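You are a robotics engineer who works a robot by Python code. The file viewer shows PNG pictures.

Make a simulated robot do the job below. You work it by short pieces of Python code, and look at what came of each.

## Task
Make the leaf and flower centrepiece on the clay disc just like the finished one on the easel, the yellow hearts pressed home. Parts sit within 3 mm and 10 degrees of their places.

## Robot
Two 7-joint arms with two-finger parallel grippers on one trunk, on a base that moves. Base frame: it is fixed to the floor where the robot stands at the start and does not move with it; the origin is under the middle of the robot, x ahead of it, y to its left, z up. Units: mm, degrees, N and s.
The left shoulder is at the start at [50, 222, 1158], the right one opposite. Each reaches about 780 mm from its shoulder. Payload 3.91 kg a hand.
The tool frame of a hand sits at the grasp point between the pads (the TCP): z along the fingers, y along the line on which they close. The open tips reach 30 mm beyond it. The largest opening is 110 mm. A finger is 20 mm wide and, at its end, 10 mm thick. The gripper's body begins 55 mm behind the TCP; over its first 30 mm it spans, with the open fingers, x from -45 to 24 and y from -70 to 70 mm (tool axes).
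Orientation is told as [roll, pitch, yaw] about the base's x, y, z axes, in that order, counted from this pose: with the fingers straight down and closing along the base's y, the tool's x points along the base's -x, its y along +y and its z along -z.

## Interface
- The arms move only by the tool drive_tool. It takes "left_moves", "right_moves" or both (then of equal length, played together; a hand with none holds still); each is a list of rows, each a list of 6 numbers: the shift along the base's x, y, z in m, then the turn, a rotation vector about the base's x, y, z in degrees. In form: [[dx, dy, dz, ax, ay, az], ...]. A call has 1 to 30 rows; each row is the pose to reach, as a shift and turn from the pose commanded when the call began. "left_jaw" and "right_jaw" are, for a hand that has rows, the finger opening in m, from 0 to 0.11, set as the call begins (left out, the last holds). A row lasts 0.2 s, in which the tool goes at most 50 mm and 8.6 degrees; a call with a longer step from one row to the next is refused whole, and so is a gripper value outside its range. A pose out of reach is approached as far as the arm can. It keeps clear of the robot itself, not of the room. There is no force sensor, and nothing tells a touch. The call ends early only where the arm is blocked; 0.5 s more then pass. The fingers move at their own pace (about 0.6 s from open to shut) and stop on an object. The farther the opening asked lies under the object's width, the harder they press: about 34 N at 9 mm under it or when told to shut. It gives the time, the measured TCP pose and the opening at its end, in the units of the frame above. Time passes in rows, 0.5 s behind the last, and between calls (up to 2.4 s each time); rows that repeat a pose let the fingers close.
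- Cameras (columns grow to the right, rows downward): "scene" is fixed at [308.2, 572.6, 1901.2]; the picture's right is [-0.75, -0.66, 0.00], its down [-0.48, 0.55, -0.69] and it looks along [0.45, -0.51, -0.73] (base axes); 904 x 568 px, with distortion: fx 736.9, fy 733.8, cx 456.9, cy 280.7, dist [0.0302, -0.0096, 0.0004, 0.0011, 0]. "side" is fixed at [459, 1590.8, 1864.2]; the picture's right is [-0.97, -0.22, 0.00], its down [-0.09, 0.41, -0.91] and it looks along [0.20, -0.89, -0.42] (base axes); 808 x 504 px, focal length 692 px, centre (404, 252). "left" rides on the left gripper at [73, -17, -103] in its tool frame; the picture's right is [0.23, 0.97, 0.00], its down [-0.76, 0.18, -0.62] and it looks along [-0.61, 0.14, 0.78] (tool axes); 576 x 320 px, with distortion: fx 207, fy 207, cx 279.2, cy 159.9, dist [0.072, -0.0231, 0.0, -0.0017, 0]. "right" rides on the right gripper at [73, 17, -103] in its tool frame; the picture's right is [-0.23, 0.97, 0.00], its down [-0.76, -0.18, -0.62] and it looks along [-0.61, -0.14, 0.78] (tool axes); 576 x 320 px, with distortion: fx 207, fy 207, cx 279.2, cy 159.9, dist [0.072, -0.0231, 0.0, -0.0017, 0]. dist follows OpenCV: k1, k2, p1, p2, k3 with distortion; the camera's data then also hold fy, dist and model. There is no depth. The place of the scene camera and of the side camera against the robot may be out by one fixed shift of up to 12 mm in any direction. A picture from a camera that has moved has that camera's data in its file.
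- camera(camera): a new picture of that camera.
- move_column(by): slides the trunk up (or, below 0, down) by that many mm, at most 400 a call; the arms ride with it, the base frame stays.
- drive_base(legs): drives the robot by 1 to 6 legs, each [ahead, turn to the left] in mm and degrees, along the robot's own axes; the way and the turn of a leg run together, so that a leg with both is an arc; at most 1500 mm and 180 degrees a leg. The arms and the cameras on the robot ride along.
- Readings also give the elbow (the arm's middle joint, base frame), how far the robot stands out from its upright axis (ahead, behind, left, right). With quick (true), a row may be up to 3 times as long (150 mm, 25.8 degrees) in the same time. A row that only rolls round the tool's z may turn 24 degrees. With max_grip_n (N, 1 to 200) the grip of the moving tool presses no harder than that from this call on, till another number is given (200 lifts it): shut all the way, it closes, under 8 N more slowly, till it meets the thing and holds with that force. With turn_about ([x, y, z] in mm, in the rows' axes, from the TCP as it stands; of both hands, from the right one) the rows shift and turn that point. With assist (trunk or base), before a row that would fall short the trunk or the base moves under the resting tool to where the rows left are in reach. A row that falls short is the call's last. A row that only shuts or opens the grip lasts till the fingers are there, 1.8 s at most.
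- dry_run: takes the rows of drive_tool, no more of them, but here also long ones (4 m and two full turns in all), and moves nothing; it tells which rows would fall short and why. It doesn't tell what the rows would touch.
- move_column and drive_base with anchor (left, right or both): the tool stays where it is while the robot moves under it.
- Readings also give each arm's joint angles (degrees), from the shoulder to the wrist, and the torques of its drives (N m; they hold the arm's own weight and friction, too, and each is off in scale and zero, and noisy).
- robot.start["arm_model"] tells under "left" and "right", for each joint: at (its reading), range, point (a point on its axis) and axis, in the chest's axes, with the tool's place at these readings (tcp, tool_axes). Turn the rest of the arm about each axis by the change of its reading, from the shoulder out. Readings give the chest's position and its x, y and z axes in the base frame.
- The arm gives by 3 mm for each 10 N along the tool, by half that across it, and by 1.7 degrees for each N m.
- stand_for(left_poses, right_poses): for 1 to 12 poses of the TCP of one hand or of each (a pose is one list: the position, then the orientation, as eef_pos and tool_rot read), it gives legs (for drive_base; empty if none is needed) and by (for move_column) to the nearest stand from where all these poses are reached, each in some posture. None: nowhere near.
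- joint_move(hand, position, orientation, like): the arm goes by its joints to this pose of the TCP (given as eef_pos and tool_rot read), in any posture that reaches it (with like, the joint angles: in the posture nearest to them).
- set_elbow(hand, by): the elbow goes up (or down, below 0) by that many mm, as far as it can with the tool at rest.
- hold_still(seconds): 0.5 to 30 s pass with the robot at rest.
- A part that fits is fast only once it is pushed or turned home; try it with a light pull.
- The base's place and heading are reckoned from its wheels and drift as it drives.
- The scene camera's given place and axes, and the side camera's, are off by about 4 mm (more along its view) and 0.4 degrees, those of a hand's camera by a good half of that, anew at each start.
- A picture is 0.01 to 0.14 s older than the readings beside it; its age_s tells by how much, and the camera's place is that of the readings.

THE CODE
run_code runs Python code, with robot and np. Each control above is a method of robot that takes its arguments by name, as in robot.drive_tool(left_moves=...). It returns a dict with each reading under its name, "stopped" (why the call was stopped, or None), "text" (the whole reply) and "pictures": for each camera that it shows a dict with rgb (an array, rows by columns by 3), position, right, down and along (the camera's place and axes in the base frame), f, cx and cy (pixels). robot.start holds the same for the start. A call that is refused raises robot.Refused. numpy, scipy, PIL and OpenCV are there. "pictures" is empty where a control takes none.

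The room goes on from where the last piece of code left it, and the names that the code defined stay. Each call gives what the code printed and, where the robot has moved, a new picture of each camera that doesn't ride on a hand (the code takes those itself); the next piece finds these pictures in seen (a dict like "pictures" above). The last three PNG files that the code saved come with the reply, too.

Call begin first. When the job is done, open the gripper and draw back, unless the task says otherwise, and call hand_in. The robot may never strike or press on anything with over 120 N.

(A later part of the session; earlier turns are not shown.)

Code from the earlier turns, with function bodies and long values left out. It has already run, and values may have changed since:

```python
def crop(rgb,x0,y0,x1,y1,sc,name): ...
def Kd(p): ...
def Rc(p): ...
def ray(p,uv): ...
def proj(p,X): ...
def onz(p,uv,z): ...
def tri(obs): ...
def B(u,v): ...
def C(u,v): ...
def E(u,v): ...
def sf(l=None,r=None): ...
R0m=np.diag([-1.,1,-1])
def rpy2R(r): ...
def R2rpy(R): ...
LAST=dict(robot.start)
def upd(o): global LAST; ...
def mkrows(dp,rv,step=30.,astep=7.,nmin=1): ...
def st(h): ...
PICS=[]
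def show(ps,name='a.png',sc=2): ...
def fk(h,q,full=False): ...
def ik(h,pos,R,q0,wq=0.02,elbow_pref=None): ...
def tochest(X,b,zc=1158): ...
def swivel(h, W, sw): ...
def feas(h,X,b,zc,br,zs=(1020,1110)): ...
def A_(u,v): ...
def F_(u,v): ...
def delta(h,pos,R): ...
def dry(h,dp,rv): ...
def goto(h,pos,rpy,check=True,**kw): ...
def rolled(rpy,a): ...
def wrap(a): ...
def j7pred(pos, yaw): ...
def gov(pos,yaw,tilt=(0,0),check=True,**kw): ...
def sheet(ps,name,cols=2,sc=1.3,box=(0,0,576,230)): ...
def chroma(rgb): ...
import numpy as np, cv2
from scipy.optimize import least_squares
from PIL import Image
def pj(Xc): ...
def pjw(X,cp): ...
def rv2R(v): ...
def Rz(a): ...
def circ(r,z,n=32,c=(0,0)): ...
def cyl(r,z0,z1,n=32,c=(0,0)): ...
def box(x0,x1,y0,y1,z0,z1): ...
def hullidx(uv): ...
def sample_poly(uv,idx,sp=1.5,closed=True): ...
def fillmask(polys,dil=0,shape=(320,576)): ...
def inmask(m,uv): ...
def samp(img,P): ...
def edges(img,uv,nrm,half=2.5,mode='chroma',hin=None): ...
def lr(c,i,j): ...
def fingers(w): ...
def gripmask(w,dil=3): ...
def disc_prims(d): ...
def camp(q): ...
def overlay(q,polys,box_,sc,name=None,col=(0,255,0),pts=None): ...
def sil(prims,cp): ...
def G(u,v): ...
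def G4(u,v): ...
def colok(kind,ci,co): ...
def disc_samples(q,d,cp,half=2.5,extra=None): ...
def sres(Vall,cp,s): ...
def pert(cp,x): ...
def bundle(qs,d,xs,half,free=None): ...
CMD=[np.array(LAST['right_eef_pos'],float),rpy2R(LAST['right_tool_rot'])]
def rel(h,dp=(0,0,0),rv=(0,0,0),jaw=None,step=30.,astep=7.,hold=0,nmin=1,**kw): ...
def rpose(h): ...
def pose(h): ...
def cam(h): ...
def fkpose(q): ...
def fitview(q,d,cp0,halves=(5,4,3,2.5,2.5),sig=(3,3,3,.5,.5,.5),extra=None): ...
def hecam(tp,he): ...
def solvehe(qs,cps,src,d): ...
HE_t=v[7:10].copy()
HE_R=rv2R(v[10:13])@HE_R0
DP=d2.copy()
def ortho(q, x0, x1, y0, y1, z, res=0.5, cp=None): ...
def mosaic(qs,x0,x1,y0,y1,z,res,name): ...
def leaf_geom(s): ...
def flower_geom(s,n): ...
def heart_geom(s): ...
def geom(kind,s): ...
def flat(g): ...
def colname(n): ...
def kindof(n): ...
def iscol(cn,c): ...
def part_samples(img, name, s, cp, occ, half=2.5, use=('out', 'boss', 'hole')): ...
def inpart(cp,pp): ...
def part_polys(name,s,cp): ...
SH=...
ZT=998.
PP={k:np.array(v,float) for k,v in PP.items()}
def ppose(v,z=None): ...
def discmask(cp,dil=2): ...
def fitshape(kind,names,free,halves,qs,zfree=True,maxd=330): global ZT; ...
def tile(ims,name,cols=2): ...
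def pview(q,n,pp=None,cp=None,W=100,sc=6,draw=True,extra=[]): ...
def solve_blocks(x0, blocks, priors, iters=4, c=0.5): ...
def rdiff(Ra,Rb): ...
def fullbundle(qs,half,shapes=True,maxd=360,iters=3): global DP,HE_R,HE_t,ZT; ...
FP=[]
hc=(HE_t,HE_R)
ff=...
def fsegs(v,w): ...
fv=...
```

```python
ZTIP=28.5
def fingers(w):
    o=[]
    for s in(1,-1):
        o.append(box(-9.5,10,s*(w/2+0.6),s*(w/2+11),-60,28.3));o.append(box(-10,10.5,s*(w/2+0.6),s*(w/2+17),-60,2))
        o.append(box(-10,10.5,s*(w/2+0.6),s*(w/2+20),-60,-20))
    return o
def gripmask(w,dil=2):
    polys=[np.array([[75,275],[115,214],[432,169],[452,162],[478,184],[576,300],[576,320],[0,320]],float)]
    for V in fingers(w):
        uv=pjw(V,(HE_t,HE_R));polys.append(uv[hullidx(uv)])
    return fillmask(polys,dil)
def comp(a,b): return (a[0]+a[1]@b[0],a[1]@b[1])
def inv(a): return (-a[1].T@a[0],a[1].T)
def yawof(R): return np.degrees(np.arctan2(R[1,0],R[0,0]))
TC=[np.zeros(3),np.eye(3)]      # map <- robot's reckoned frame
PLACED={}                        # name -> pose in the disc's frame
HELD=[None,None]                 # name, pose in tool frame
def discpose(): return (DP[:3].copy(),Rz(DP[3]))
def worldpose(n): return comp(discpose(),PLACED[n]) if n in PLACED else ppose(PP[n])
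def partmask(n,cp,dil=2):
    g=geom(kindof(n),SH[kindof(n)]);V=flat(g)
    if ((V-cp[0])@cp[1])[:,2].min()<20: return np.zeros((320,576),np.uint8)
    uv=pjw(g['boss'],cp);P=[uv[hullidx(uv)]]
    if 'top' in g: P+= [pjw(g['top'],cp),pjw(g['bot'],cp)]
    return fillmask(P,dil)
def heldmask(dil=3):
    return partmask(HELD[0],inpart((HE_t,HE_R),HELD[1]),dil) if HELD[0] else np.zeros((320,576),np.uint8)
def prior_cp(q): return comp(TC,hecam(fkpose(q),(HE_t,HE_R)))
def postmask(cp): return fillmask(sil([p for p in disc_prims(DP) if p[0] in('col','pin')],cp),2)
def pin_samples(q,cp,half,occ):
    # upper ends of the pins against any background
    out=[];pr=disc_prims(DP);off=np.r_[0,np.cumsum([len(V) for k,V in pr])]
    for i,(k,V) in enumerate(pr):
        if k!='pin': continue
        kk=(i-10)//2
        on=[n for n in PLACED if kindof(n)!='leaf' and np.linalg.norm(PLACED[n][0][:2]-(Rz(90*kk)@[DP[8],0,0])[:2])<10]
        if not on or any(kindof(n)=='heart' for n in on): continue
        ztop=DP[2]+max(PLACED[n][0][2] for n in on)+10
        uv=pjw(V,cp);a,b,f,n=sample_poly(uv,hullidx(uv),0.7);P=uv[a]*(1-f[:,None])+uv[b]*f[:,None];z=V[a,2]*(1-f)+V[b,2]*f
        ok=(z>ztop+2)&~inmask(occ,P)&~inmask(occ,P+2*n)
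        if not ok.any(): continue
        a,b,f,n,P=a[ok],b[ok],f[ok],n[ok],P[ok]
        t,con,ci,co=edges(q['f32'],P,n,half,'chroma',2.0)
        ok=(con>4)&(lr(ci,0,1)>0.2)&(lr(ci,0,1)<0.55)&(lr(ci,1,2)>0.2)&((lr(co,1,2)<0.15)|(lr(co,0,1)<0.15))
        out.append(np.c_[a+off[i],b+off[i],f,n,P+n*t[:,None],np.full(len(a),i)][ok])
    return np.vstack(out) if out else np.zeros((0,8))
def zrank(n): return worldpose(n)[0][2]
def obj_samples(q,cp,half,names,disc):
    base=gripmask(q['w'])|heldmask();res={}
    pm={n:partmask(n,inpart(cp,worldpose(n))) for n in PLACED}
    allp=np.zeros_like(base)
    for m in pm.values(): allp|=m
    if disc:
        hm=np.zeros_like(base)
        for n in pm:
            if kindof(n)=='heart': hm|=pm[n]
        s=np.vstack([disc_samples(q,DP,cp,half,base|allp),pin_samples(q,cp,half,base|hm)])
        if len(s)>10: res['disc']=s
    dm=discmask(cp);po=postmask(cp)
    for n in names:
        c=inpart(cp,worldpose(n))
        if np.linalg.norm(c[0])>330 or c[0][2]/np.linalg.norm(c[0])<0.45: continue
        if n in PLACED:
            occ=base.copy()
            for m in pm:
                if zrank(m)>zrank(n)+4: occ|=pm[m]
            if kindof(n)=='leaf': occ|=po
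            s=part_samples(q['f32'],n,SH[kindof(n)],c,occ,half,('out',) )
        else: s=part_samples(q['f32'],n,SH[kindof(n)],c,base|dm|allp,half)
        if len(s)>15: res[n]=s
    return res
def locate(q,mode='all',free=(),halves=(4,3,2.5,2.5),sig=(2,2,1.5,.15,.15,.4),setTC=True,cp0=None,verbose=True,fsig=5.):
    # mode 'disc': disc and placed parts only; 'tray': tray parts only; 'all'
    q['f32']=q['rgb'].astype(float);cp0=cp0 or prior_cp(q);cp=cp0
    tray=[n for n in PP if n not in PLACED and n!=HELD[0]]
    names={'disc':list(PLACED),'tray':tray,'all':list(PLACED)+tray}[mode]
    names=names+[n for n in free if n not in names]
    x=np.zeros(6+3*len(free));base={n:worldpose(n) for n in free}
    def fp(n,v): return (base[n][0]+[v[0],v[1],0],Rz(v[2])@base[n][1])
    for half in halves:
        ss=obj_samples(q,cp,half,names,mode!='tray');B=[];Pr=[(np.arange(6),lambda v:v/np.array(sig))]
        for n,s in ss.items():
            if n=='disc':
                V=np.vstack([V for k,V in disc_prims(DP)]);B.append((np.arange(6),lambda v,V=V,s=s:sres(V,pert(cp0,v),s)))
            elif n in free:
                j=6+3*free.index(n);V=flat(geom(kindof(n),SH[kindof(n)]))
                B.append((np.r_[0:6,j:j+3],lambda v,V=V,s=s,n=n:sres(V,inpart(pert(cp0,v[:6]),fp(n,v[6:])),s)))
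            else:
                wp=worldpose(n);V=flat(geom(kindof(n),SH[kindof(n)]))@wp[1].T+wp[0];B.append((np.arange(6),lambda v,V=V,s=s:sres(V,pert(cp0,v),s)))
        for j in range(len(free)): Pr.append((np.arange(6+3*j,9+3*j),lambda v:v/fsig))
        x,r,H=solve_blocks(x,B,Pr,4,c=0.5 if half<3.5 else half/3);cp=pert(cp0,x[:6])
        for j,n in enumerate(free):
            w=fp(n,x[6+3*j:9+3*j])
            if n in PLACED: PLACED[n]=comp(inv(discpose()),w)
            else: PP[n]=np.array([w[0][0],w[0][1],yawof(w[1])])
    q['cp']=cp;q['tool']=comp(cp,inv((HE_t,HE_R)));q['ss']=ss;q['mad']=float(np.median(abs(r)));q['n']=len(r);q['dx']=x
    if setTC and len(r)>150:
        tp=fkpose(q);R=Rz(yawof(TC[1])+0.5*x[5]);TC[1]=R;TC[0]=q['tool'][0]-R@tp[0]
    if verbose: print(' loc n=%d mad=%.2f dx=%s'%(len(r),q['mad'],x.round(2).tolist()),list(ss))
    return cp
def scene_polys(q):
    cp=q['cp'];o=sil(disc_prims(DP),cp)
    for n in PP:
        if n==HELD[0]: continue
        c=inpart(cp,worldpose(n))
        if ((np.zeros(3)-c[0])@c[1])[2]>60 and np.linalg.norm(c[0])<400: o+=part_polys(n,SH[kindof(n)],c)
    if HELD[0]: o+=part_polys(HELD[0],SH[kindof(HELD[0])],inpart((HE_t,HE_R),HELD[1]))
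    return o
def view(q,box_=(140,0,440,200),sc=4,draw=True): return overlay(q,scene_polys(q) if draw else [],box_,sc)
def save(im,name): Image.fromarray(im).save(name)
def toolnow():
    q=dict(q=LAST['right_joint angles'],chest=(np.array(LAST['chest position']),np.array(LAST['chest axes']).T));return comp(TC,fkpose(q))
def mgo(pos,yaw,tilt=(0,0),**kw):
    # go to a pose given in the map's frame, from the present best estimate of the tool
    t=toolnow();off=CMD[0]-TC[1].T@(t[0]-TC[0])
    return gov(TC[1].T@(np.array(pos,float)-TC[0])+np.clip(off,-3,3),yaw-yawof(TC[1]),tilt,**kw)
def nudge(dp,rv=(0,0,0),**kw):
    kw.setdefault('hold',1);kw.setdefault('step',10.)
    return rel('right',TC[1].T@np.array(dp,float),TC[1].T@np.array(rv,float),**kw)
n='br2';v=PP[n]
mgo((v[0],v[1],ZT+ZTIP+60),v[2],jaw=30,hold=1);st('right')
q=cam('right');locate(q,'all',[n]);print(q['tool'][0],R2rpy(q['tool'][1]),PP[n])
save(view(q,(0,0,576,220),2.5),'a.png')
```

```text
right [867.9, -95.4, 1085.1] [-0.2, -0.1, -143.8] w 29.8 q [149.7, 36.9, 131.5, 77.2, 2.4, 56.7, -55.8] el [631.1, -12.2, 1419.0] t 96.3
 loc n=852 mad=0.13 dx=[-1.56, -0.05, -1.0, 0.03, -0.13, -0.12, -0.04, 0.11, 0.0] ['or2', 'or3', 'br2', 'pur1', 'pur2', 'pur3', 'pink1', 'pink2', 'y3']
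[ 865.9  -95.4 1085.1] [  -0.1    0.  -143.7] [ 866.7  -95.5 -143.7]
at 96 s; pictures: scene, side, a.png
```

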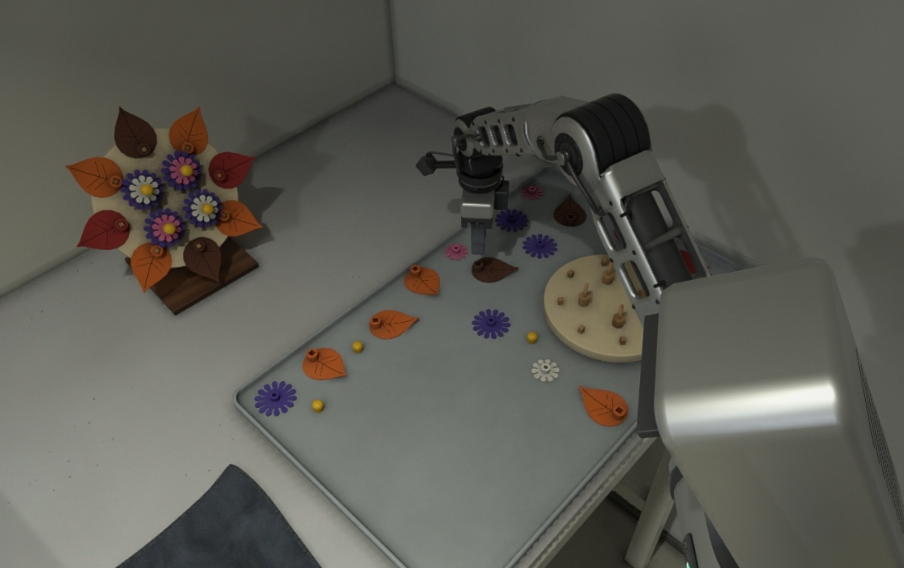

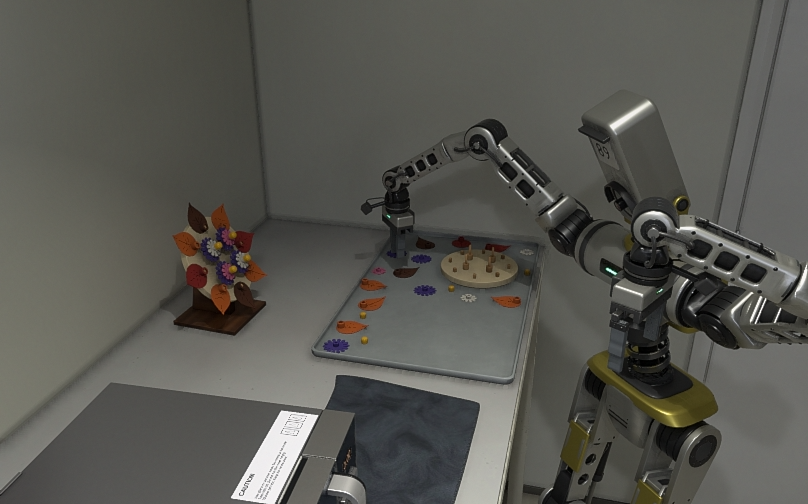

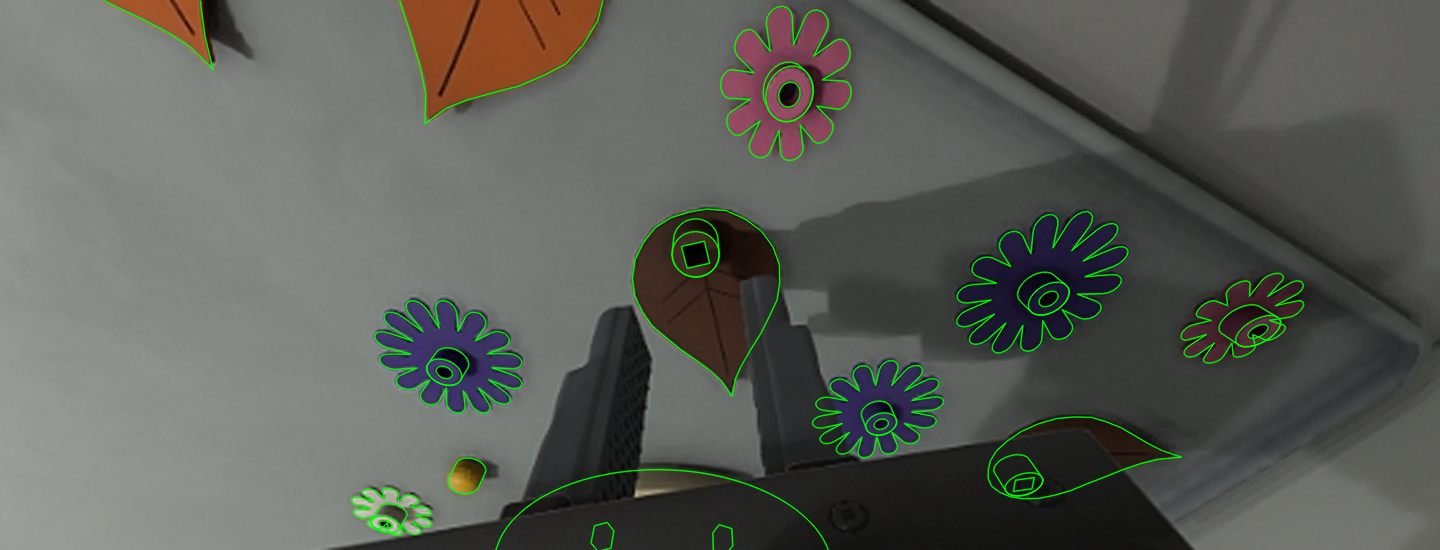

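```python
GH={'leaf':4.0,'big':3.3,'small':3.3,'heart':2.5}
def approach(n,yaw,hs=(25,12,0),tilt=None):
    # tips go to GH+h above the tray, centred on the part's boss
    k=kindof(n);q=PICS[-1]
    Rt=rpy2R((0,0,yaw)) if tilt is None else rv2R(tilt)@rpy2R((0,0,yaw))
    for h in hs:
        tip=np.array([PP[n][0],PP[n][1],ZT+GH[k]+h]);tgt=tip-Rt@np.array([0.3,0.17,ZTIP])
        nudge(tgt-q['tool'][0],rdiff(Rt,q['tool'][1]))
        q=cam('right');locate(q,'all',[n],halves=(3,2.5,2.5),verbose=False)
        rp=comp(inv(q['tool']),ppose(PP[n]))
        print(' h',h,'part in tool',rp[0].round(2).tolist(),'tips over tray %.1f'%(rp[0][2]-ZTIP),'n',q['n'],'mad %.2f'%q['mad'],'dx',q['dx'].round(1).tolist())
    return q
q=approach('br2',PP['br2'][2],(25,12,4,0))
save(view(q,(170,30,410,200),5),'a.png')
```

```text
h 25 part in tool [-0.8, 0.48, 57.56] tips over tray 29.1 n 761 mad 0.13 dx [-0.0, 0.2, 0.4, 0.1, -0.2, -0.0, 0.0, 0.0, 0.0]
 h 12 part in tool [1.27, 0.12, 44.46] tips over tray 16.0 n 766 mad 0.15 dx [-0.1, 0.2, 0.8, 0.0, -0.2, 0.1, 0.0, 0.0, 0.0]
WARN cmd-reading [ 0.7  0.1 -7.1] time: 99.3
left_eef_pos: [318.6, 619.1, 1295.8]
left_tool_rot: [-0.2, -0.2, -30.0]
left_grip_width: 110.0
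left_joint angles: [149.7, 55.6, -114.0, 103.2, 127.7, -108.8, -23.0]
left_joint torques: [4.42, -5.69, 3.63, -4.01, -0.05, 0.01, -0.03]
left_elbow: [49.6, 635.3, 1380.7]
right_eef_pos: [868.5, -95.3, 1039.5]
right_tool_rot: [-0.3, -0.1, -143.6]
right_grip_width: 30.0
right_joint angles: [144.4, 40.7, 134.6, 77.5, 3.1, 51.0, -56.2]
right_joint torques: [4.57, -6.1, 0.6, -1.69, 0.37, -0.18, -0.31]
right_elbow: [648.3, -18.0, 1396.9]
right joints allow a turn about the tool's z of: [260.0, -140.0]
trunk travel left (down, up): [-470.0, 13.0]
robot x, y, heading: [230.3, 192.8, 40.0]
stands out: [413.0, 293.0, 529.0, 686.0]
chest position: [228.2, 190.5, 1228.7]
chest axes: [[0.7672, 0.6414, 0.0009], [-0.6414, 0.7672, -0.0012], [-0.0014, 0.0003, 1.0]]
 h 4 part in tool [0.48, 0.65, 42.52] tips over tray 14.0 n 749 mad 0.16 dx [-0.2, -0.2, -1.1, 0.0, -0.2, 0.1, 0.0, 0.0, 0.0]
WARN cmd-reading [  0.9  -0.1 -16.9] time: 99.9
left_eef_pos: [316.4, 620.3, 1296.4]
left_tool_rot: [-0.2, -0.4, -30.0]
left_grip_width: 110.0
left_joint angles: [149.6, 55.7, -114.0, 103.3, 127.7, -108.8, -23.0]
left_joint torques: [4.51, -5.75, 3.86, -3.58, 0.06, 0.04, -0.01]
left_elbow: [49.6, 635.3, 1380.7]
right_eef_pos: [868.7, -95.4, 1039.3]
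right_tool_rot: [-0.5, -0.2, -143.5]
right_grip_width: 30.2
right_joint angles: [143.6, 41.3, 135.1, 76.3, 3.1, 51.7, -56.4]
right_joint torques: [0.17, -0.7, 2.04, 2.05, 0.6, -1.01, -0.29]
right_elbow: [650.7, -18.2, 1391.2]
right joints allow a turn about the tool's z of: [260.0, -140.0]
trunk travel left (down, up): [-470.0, 13.0]
robot x, y, heading: [230.3, 192.8, 40.0]
stands out: [412.0, 293.0, 531.0, 686.0]
chest position: [226.7, 192.0, 1227.0]
chest axes: [[0.7672, 0.6414, 0.0022], [-0.6414, 0.7672, -0.0032], [-0.0037, 0.0011, 1.0]]
 h 0 part in tool [0.46, 0.68, 42.3] tips over tray 13.8 n 754 mad 0.16 dx [-1.2, -0.9, 2.3, 0.1, -0.2, -0.1, 0.0, 0.0, 0.0]
at 100 s; pictures: scene, side, a.png
```

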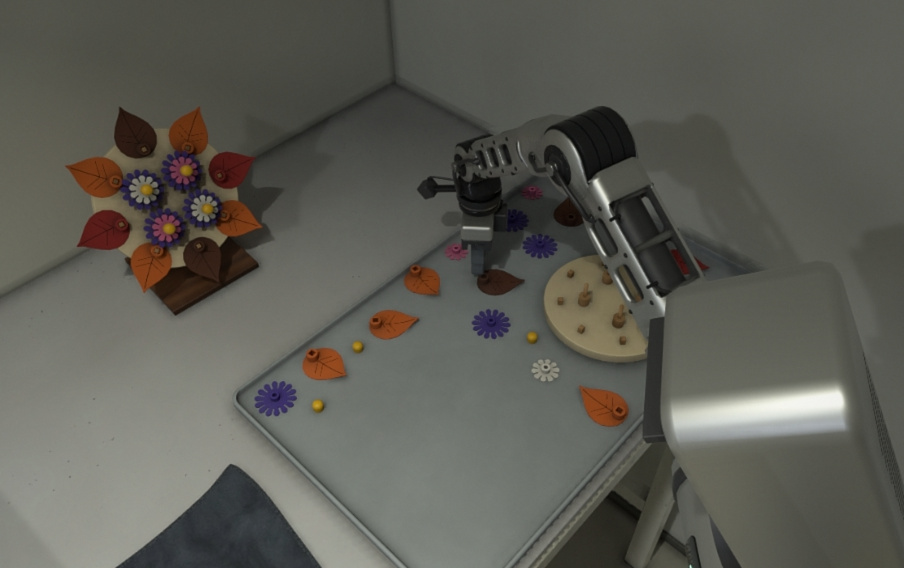

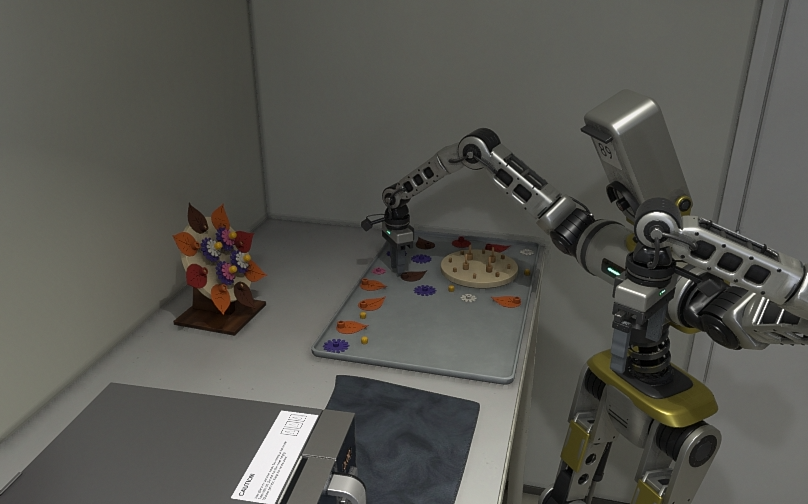

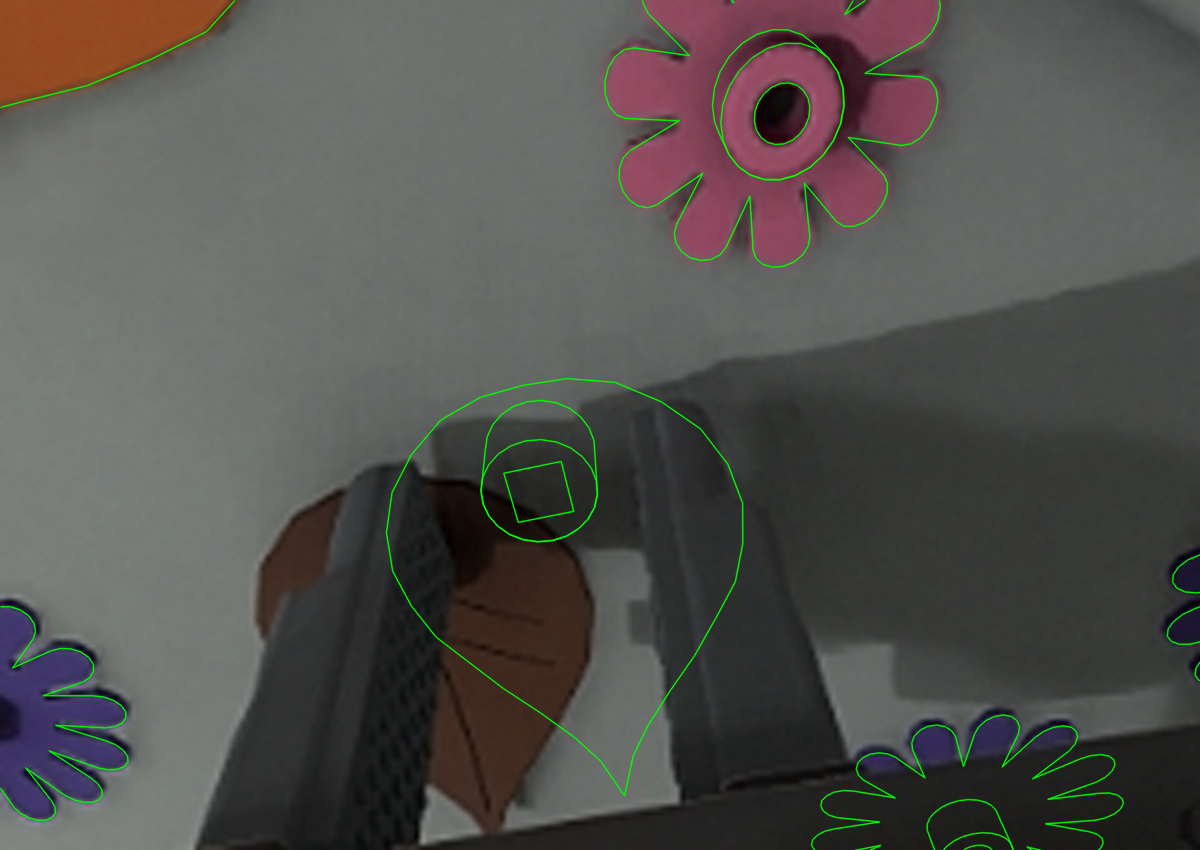

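```python
qs=PICS[-5:]
nudge((0,0,60),step=20);st('right')
q=cam('right');locate(q,'all')
tile([view(x,(190,20,390,190),3) for x in qs+[q]],'a.png',3)
print([x['tq'] for x in qs+[q]])
```

```text
right [866.7, -94.2, 1080.7] [-0.1, -0.1, -143.7] w 30.2 q [148.6, 36.7, 131.4, 77.4, 3.6, 56.3, -56.4] el [632.4, -11.6, 1416.2] t 101.6
 loc n=728 mad=0.13 dx=[0.57, -0.85, 0.17, 0.03, -0.25, -0.01] ['or2', 'or3', 'pur1', 'pur2', 'pur3', 'pink1', 'pink2', 'y3']
[[7.38, -9.05, 0.02, -3.68, -0.05, 0.13, -0.28], [6.53, -8.7, -0.2, -3.34, 0.09, -0.02, -0.29], [7.57, -10.13, -0.64, -2.96, 0.07, 0.11, -0.22], [4.57, -6.1, 0.6, -1.69, 0.37, -0.18, -0.31], [0.17, -0.7, 2.04, 2.05, 0.6, -1.01, -0.29], [6.55, -9.53, -0.44, -3.56, 0.11, 0.07, -0.15]]
at 102 s; pictures: scene, side, a.png
```

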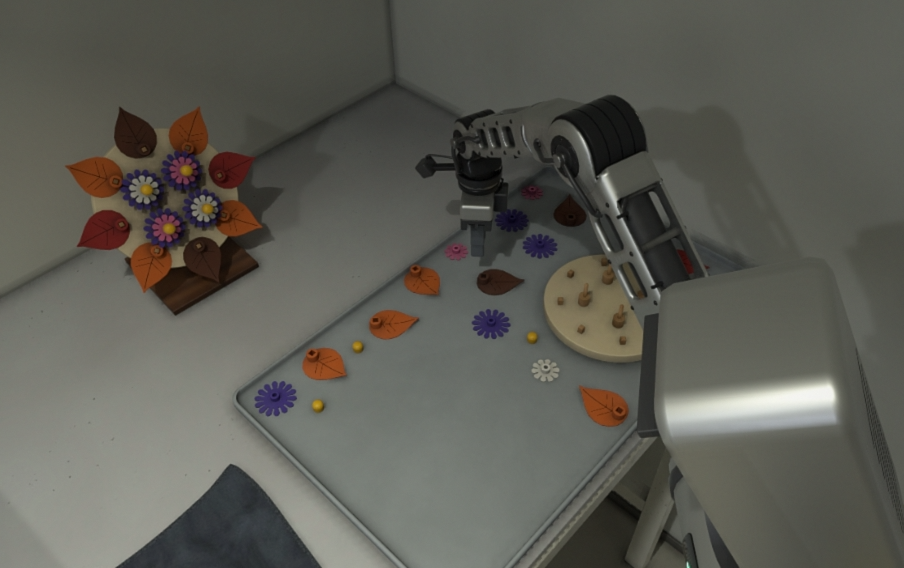

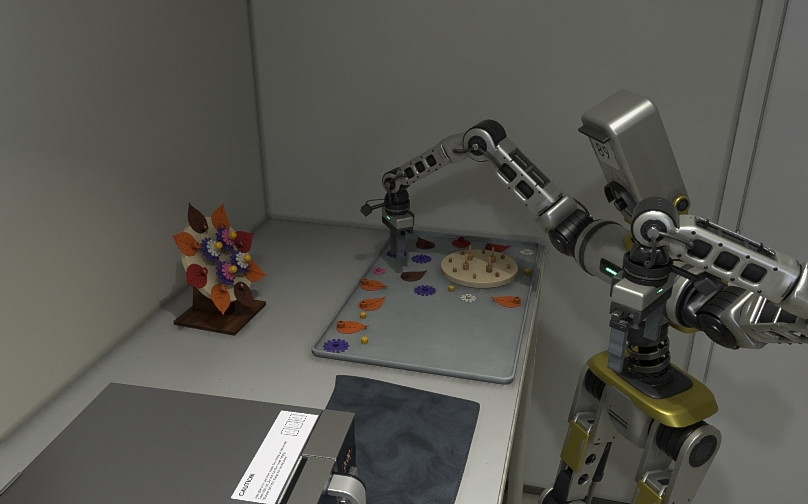

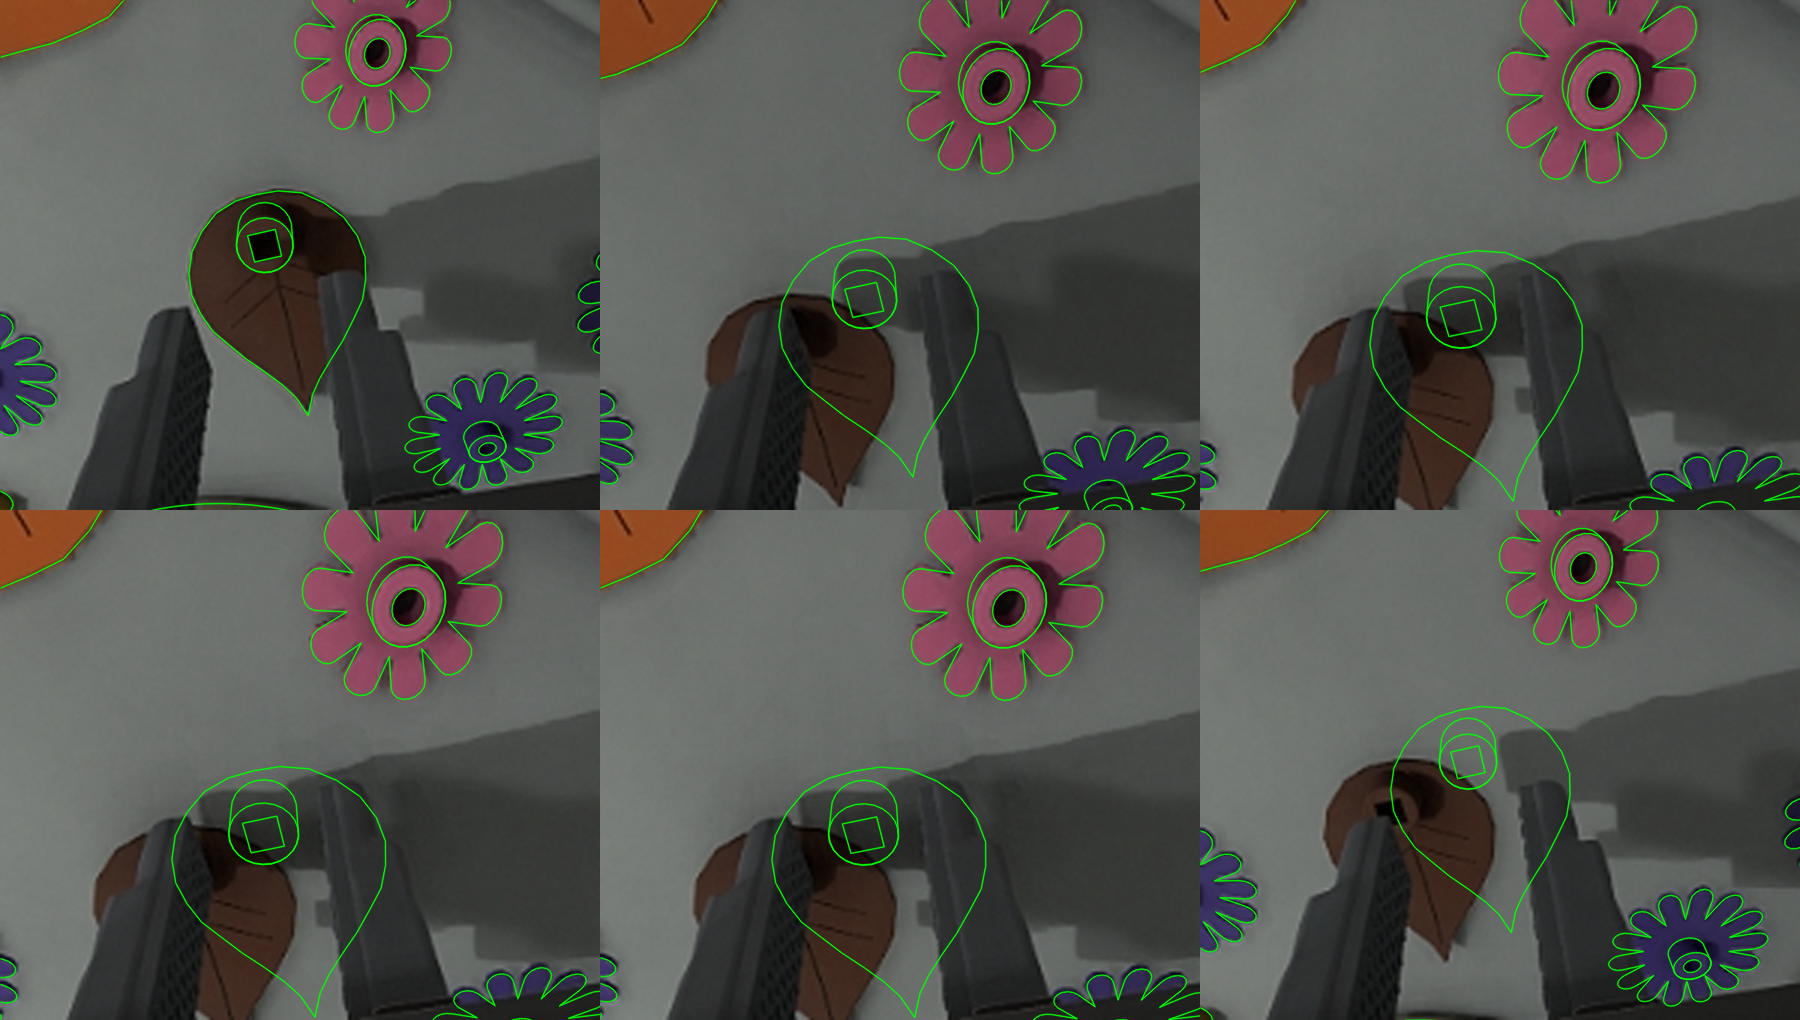

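```python
def refind(q,n,rad=50,verbose=True):
    k=kindof(n);g=geom(k,SH[k]);v=PP[n];res=1.0;m=75 if k=='leaf' else 40
    x0,x1,y0,y1=v[0]-rad-m,v[0]+rad+m,v[1]-rad-m,v[1]+rad+m
    im,w=ortho(q,x0,x1,y0,y1,ZT+(7 if k=='heart' else 2),res)
    f=im.astype(float);c=iscol(colname(n),f)
    if colname(n)=='wh': c&=f.sum(2)>1.12*np.median(f.sum(2)[w>0])
    sc=np.where(w>0,np.where(c,1.,-1.),0).astype(np.float32)
    P=g['top'][:,:2] if 'top' in g else circ(8,0)[:,:2];best=(-1e9,)
    for a in {'leaf':np.arange(-180,180,4),'big':np.arange(-13,13,3),'small':np.arange(-18,18,3),'heart':[0]}[k]:
        u=P@Rz(a)[:2,:2].T;T=fillmask([np.c_[u[:,0]+m,m-u[:,1]]],0,(2*m+1,2*m+1))
        ring=cv2.dilate(T,np.ones((7,7),np.uint8))-T
        r=cv2.matchTemplate(sc,T.astype(np.float32)-0.5*ring.astype(np.float32),cv2.TM_CCORR);_,mx,_,ml=cv2.minMaxLoc(r)
        if mx>best[0]: best=(mx,x0+ml[0]+m,y1-ml[1]-m,a,T.sum())
    if verbose: print(' refind',n,np.round(best,1),'was',v)
    PP[n]=np.array(best[1:4],float)
def nsamp(q,n):
    s=q['ss'].get(n);return (0,0) if s is None else (len(s),int((s[:,7]==2).sum()))
def approach(n,yaw,hs=(25,12,0),tilt=None):
    k=kindof(n);q=PICS[-1]
    Rt=rpy2R((0,0,yaw)) if tilt is None else rv2R(tilt)@rpy2R((0,0,yaw))
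    for h in hs:
        a,b=nsamp(q,n)
        if a<(40 if k!='heart' else 20): raise RuntimeError('part not seen where expected %s %s'%(n,(a,b)))
        tip=np.array([PP[n][0],PP[n][1],ZT+GH[k]+h]);tgt=tip-Rt@np.array([0.3,0.17,ZTIP]);v0=PP[n].copy()
        nudge(tgt-q['tool'][0],rdiff(Rt,q['tool'][1]))
        q=cam('right');locate(q,'all',[n],halves=(3,2.5,2.5),verbose=False)
        rp=comp(inv(q['tool']),ppose(PP[n]))
        print(' h',h,'part in tool',rp[0].round(2).tolist(),'tips over tray %.1f'%(rp[0][2]-ZTIP),'n',q['n'],nsamp(q,n),'mad %.2f'%q['mad'],'dx',q['dx'].round(1).tolist())
        if q['tool'][0][2]-tgt[2]>3: nudge((0,0,15));raise RuntimeError('descent blocked')
        if np.linalg.norm(PP[n][:2]-v0[:2])>2.5: raise RuntimeError('part moved')
    a,b=nsamp(q,n)
    if a<20: raise RuntimeError('part not seen at the end')
    return q
refind(q,'br2');locate(q,'all',['br2']);print(PP['br2'],nsamp(q,'br2'))
n='br2';v=PP[n]
mgo((v[0],v[1],ZT+ZTIP+45),v[2],jaw=32,hold=1);st('right')
q=cam('right');locate(q,'all',[n]);print(PP[n],nsamp(q,n))
q=approach(n,PP[n][2],(22,12,4,0))
save(view(q,(170,30,410,200),5),'a.png')
```

```text
refind br2 [2260.   841.7  -80.5 -144.  3237. ] was [ 866.7  -95.5 -143.7]
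 loc n=857 mad=0.12 dx=[-0.42, -0.06, 0.33, 0.03, -0.24, -0.01, -0.2, 0.85, 0.28] ['or2', 'or3', 'br2', 'pur1', 'pur2', 'pur3', 'pink1', 'pink2', 'y3']
[ 841.5  -79.6 -143.7] (129, 17)
right [844.0, -80.3, 1069.6] [-0.1, -0.1, -143.7] w 31.9 q [150.5, 33.8, 130.8, 86.4, 4.2, 50.4, -56.2] el [627.0, -1.8, 1430.5] t 102.6
 loc n=865 mad=0.14 dx=[-0.41, 0.02, -0.26, -0.03, -0.17, -0.03, 0.23, -0.06, -0.02] ['or2', 'br1', 'br2', 'pur1', 'pur2', 'pur3', 'pink1', 'pink2', 'wh2', 'y3']
[ 841.7  -79.7 -143.7] (132, 33)
 h 22 part in tool [-0.42, 0.42, 54.95] tips over tray 26.5 n 782 (126, 35) mad 0.15 dx [-0.3, -0.0, 0.1, 0.0, -0.1, -0.0, -0.1, 0.1, 0.0]
 h 12 part in tool [0.59, -0.68, 45.0] tips over tray 16.5 n 782 (123, 37) mad 0.15 dx [-0.2, -0.5, -0.0, -0.0, -0.1, -0.0, 0.0, -0.0, -0.0]
 h 4 part in tool [0.29, -0.86, 36.92] tips over tray 8.4 n 782 (109, 38) mad 0.16 dx [-0.1, 0.5, 0.5, 0.0, -0.1, 0.0, 0.0, 0.0, -0.0]
 h 0 part in tool [0.67, 0.77, 31.88] tips over tray 3.4 n 770 (100, 39) mad 0.15 dx [-0.2, -0.4, 0.1, 0.1, -0.1, 0.0, 0.0, -0.0, -0.0]
at 106 s; pictures: scene, side, a.png
```

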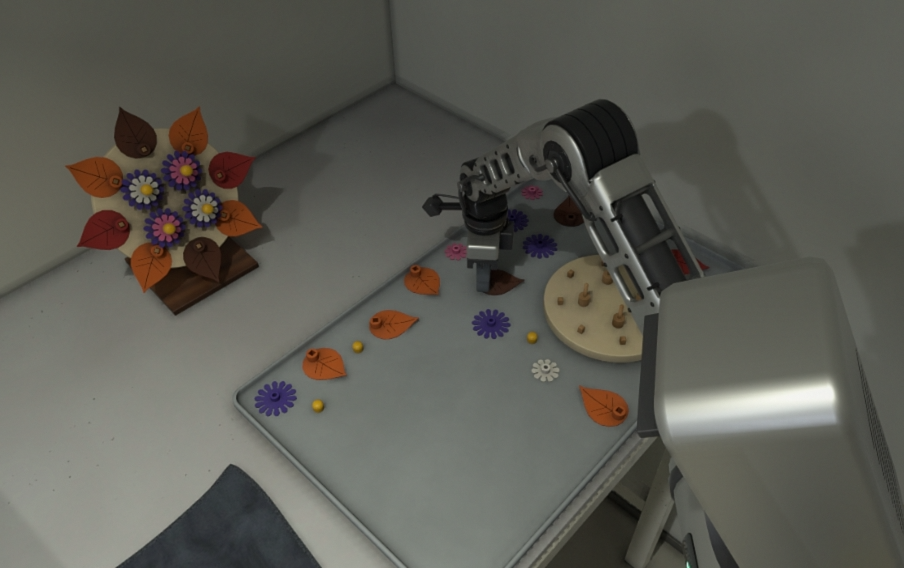

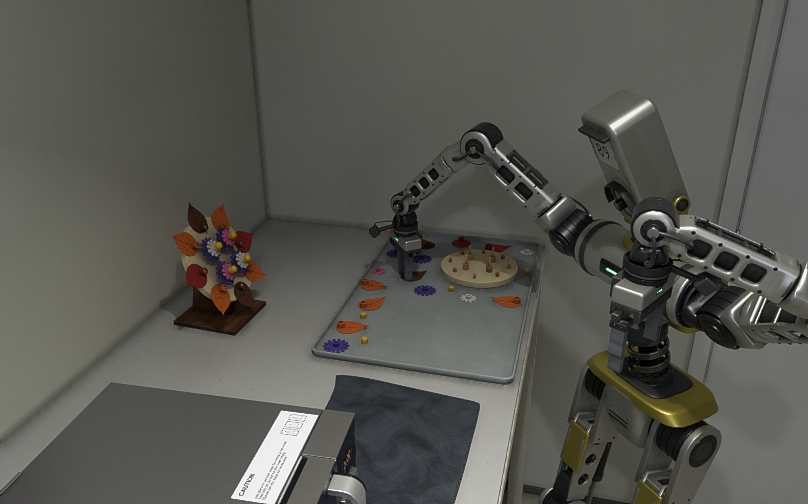

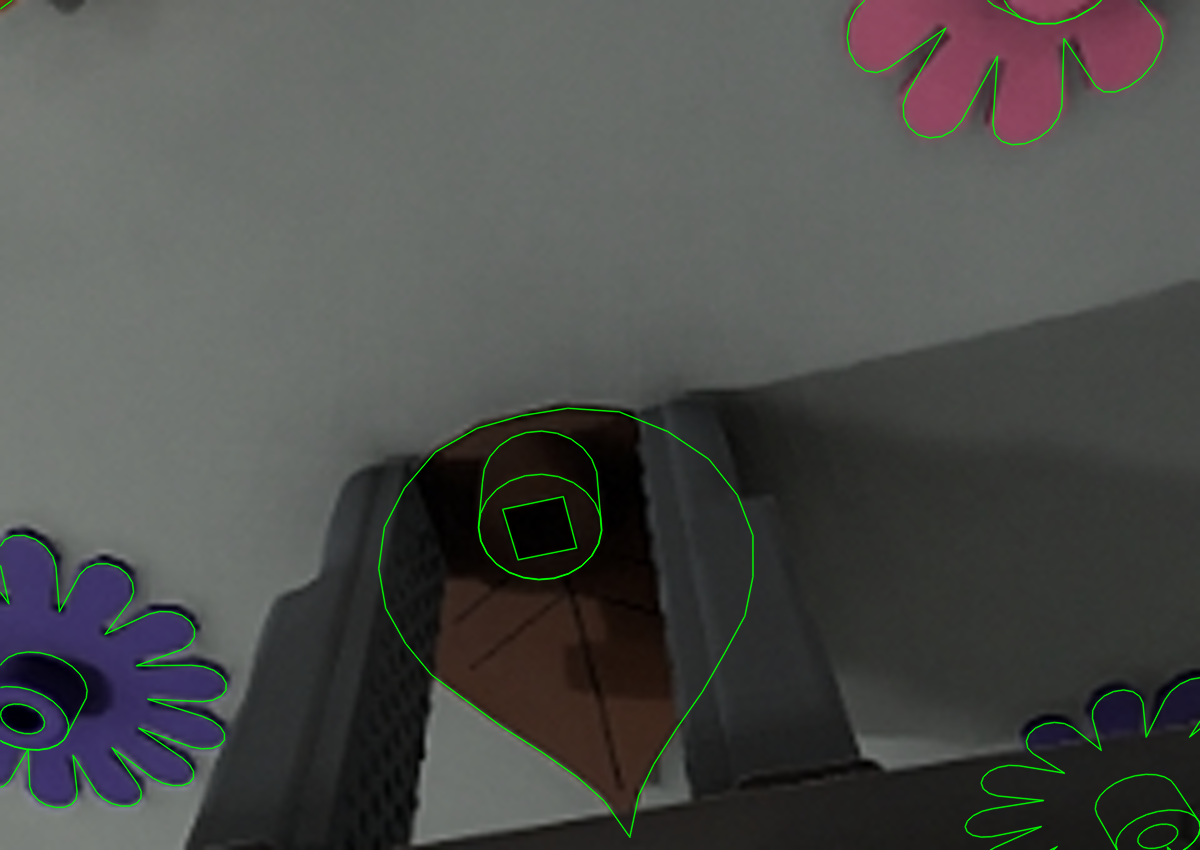

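```python
def fit_held(q,halves=(3,2.5,2.5),sig=(1.5,1.5,0.5,1.0,1.0,3),p0=None,update=True,verbose=True):
    n=HELD[0];k=kindof(n);p0=p0 or HELD[1];V=flat(geom(k,SH[k]));hc=(HE_t,HE_R);x=np.zeros(6);occ=gripmask(q['w'],1);img=q['rgb'].astype(float)
    for half in halves:
        s=part_samples(img,n,SH[k],inpart(hc,pert(p0,x)),occ,half)
        if len(s)<12: raise RuntimeError('held part not seen')
        x,r,H=solve_blocks(x,[(np.arange(6),lambda v:sres(V,inpart(hc,pert(p0,v)),s))],[(np.arange(6),lambda v:v/np.array(sig))],4)
    p=pert(p0,x)
    if update: HELD[1]=p
    tl=p[1]@np.array([0,0,1.])
    if verbose: print(' held',n,p[0].round(2).tolist(),'tilt',np.degrees(tl[:2]).round(1).tolist(),'yaw %.1f'%yawof(R0m@p[1]),'n',len(s),int((s[:,7]==2).sum()),'mad %.2f'%np.median(abs(r)),'sd',np.sqrt(np.diag(np.linalg.inv(H))).round(2).tolist())
    q['held']=p;q['hs']=s
    return p
def grip(n,N=15):
    rel('right',jaw=0,hold=7,max_grip_n=N);print(' width',LAST['right_grip_width'])
    q=cam('right');locate(q,'all',[n],halves=(3,2.5,2.5))
    HELD[0]=n;HELD[1]=comp(inv(q['tool']),ppose(PP[n]));print(' in tool',HELD[1][0].round(2).tolist());fit_held(q,update=False)
    return q
qa=grip('br2')
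nudge((0,0,8));qb=cam('right');fit_held(qb,update=False)
nudge((0,0,70),step=25);qc=cam('right');fit_held(qc);locate(qc)
tile([overlay(x,part_polys('br2',SH['leaf'],inpart((HE_t,HE_R),x['held'])),(230,90,340,200),6,pts=x['hs'][:,5:7]) for x in(qa,qc)],'a.png',2)
```

```text
width 16.9
 loc n=759 mad=0.17 dx=[-0.45, 0.59, 0.02, 0.05, -0.11, 0.08, -0.62, 0.15, -0.4] ['or2', 'br1', 'br2', 'pur1', 'pur2', 'pur3', 'pink2']
 in tool [0.31, 0.28, 32.14]
 held br2 [0.42, 0.39, 31.65] tilt [0.8, -0.1] yaw 0.5 n 89 28 mad 0.12 sd [0.25, 0.19, 0.36, 0.66, 0.44, 0.57]
 held br2 [0.72, 0.45, 31.11] tilt [0.5, 0.1] yaw 0.6 n 83 23 mad 0.20 sd [0.26, 0.2, 0.39, 0.66, 0.47, 0.59]
 held br2 [0.69, 0.3, 31.71] tilt [0.6, 0.8] yaw 0.2 n 71 10 mad 0.16 sd [0.26, 0.2, 0.42, 0.67, 0.53, 0.61]
 loc n=536 mad=0.12 dx=[0.19, -0.42, -0.33, -0.06, -0.01, -0.0] ['or2', 'pur1', 'pur2', 'pur3', 'pink2', 'y3']
at 110 s; pictures: scene, side, a.png
```

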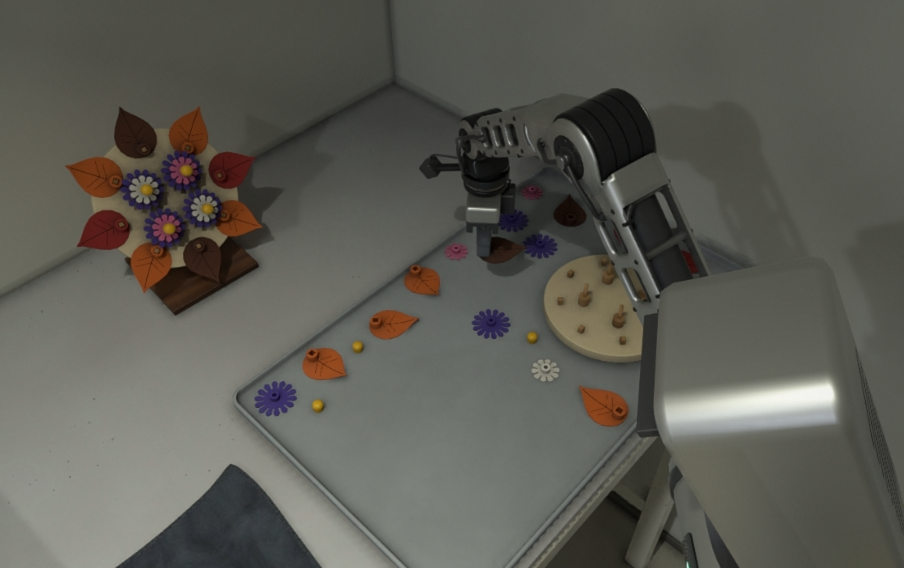

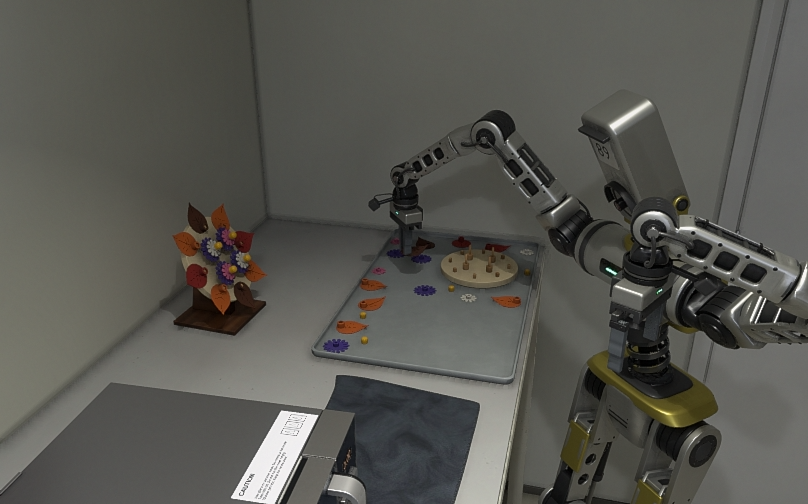

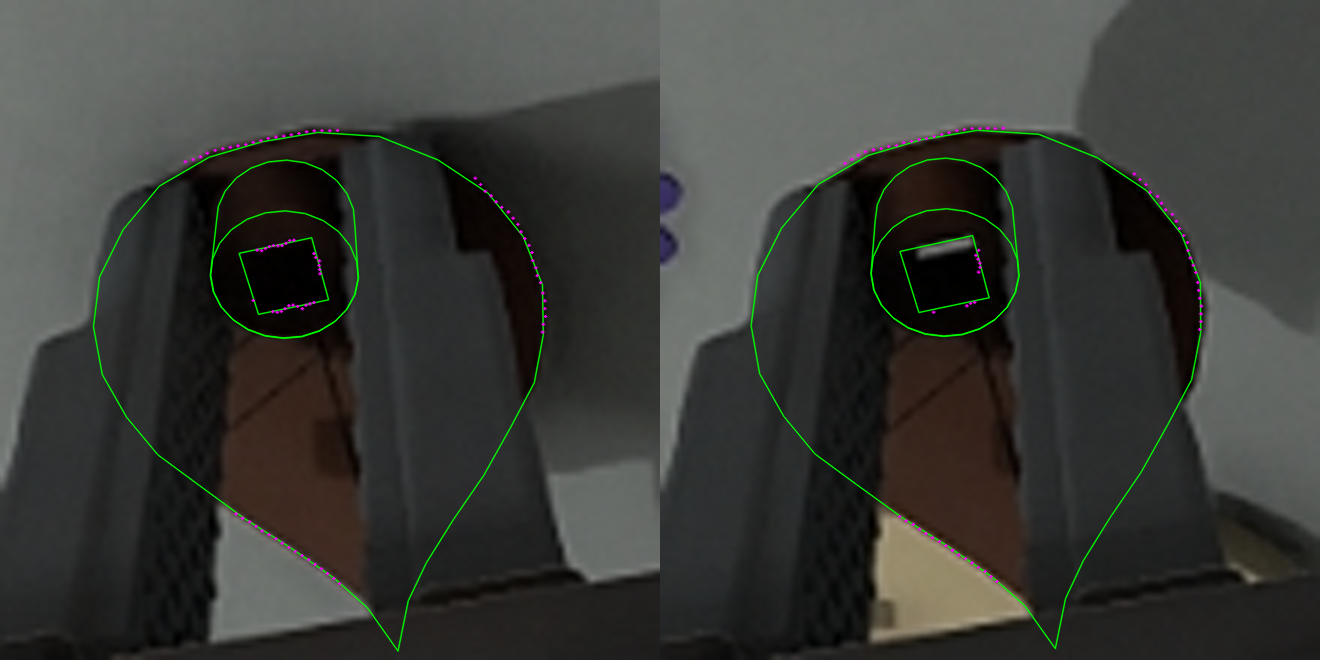

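```python
HELD[1]=qa['held'];HELD[1]=comp(inv(qa['tool']),ppose(PP['br2']))
fit_held(qc,sig=(1,1,0.15,0.3,0.3,2))
def slot(kind,k,z=0.,yaw=None):
    r=DP[5] if kind=='leaf' else DP[8]
    return (Rz(45*k)@np.array([r,0,z]),Rz(45*k if yaw is None else yaw))
def toolfor(sl,h):
    w=comp(discpose(),sl);w=(w[0]+[0,0,h],w[1]);return comp(w,inv(HELD[1]))
def err(q,sl):
    p=comp(q['tool'],HELD[1]);w=comp(discpose(),sl);return p[0]-w[0],rdiff(p[1],w[1])
def look(sl,halves=(3,2.5),tag='',mode='disc'):
    q=cam('right');locate(q,mode,halves=halves,verbose=False);e,a=err(q,sl)
    print(' ',tag,'err',e.round(2).tolist(),a.round(1).tolist(),'n',q['n'],'mad %.2f'%q['mad'],'tq',q['tq'][:4]);q['e']=e;q['a']=a
    return q
sl=slot('leaf',7);t=toolfor(sl,40)
nudge((0,0,20),step=25)
mgo((t[0][0],t[0][1],1125),R2rpy(t[1])[2],hold=1);st('right')
q=look(sl,(5,4,3,2.5))
nudge(-q['e']+[0,0,35],-q['a'],step=20);q=look(sl)
for i in range(6):
    nudge(-q['e']+[0,0,35-2*i],-q['a']*[0,0,1]);q=look(sl,tag=35-2*i)
fit_held(q,sig=(1,1,0.15,0.3,0.3,2),update=False)
save(view(q),'a.png')
```

```text
held br2 [0.55, 0.41, 32.07] tilt [0.2, 0.3] yaw -0.5 n 66 8 mad 0.23 sd [0.13, 0.17, 0.15, 0.29, 0.27, 0.44]
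right [732.1, -168.5, 1125.8] [-0.2, -0.1, -1.0] w 16.9 q [122.6, 20.0, 86.8, 102.2, 61.4, 75.9, 101.4] el [665.9, 105.8, 1376.8] t 118.5
   err [0.95, 0.09, 77.74] [-0.7, -0.3, 0.1] n 430 mad 0.16 tq [6.79, -4.78, -5.15, -1.49]
   err [-0.4, -0.04, 35.6] [-0.3, -0.0, 0.2] n 528 mad 0.14 tq [7.15, -4.92, -5.21, -1.22]
  35 err [0.09, 0.45, 35.07] [-0.1, 0.1, -0.1] n 526 mad 0.13 tq [6.59, -5.43, -5.29, -1.52]
  33 err [0.48, 0.57, 33.29] [-0.1, 0.1, -0.1] n 534 mad 0.12 tq [6.18, -4.28, -4.65, -1.02]
  31 err [-0.03, -1.31, 30.53] [-0.1, 0.2, -0.1] n 528 mad 0.13 tq [6.0, -4.12, -4.9, -1.17]
  29 err [-0.4, 0.57, 29.29] [-0.1, 0.1, -0.1] n 537 mad 0.12 tq [6.49, -5.17, -5.06, -0.55]
  27 err [-0.38, 0.55, 27.25] [-0.1, 0.1, -0.1] n 541 mad 0.13 tq [6.37, -4.43, -5.22, -1.04]
  25 err [0.2, -0.6, 24.02] [-0.2, 0.1, 0.4] n 547 mad 0.12 tq [6.22, -5.0, -5.06, -0.89]
 held br2 [0.57, 0.57, 32.06] tilt [0.2, 0.3] yaw 0.1 n 53 0 mad 0.14 sd [0.15, 0.24, 0.15, 0.29, 0.28, 0.61]
at 123 s; pictures: scene, side, a.png
```

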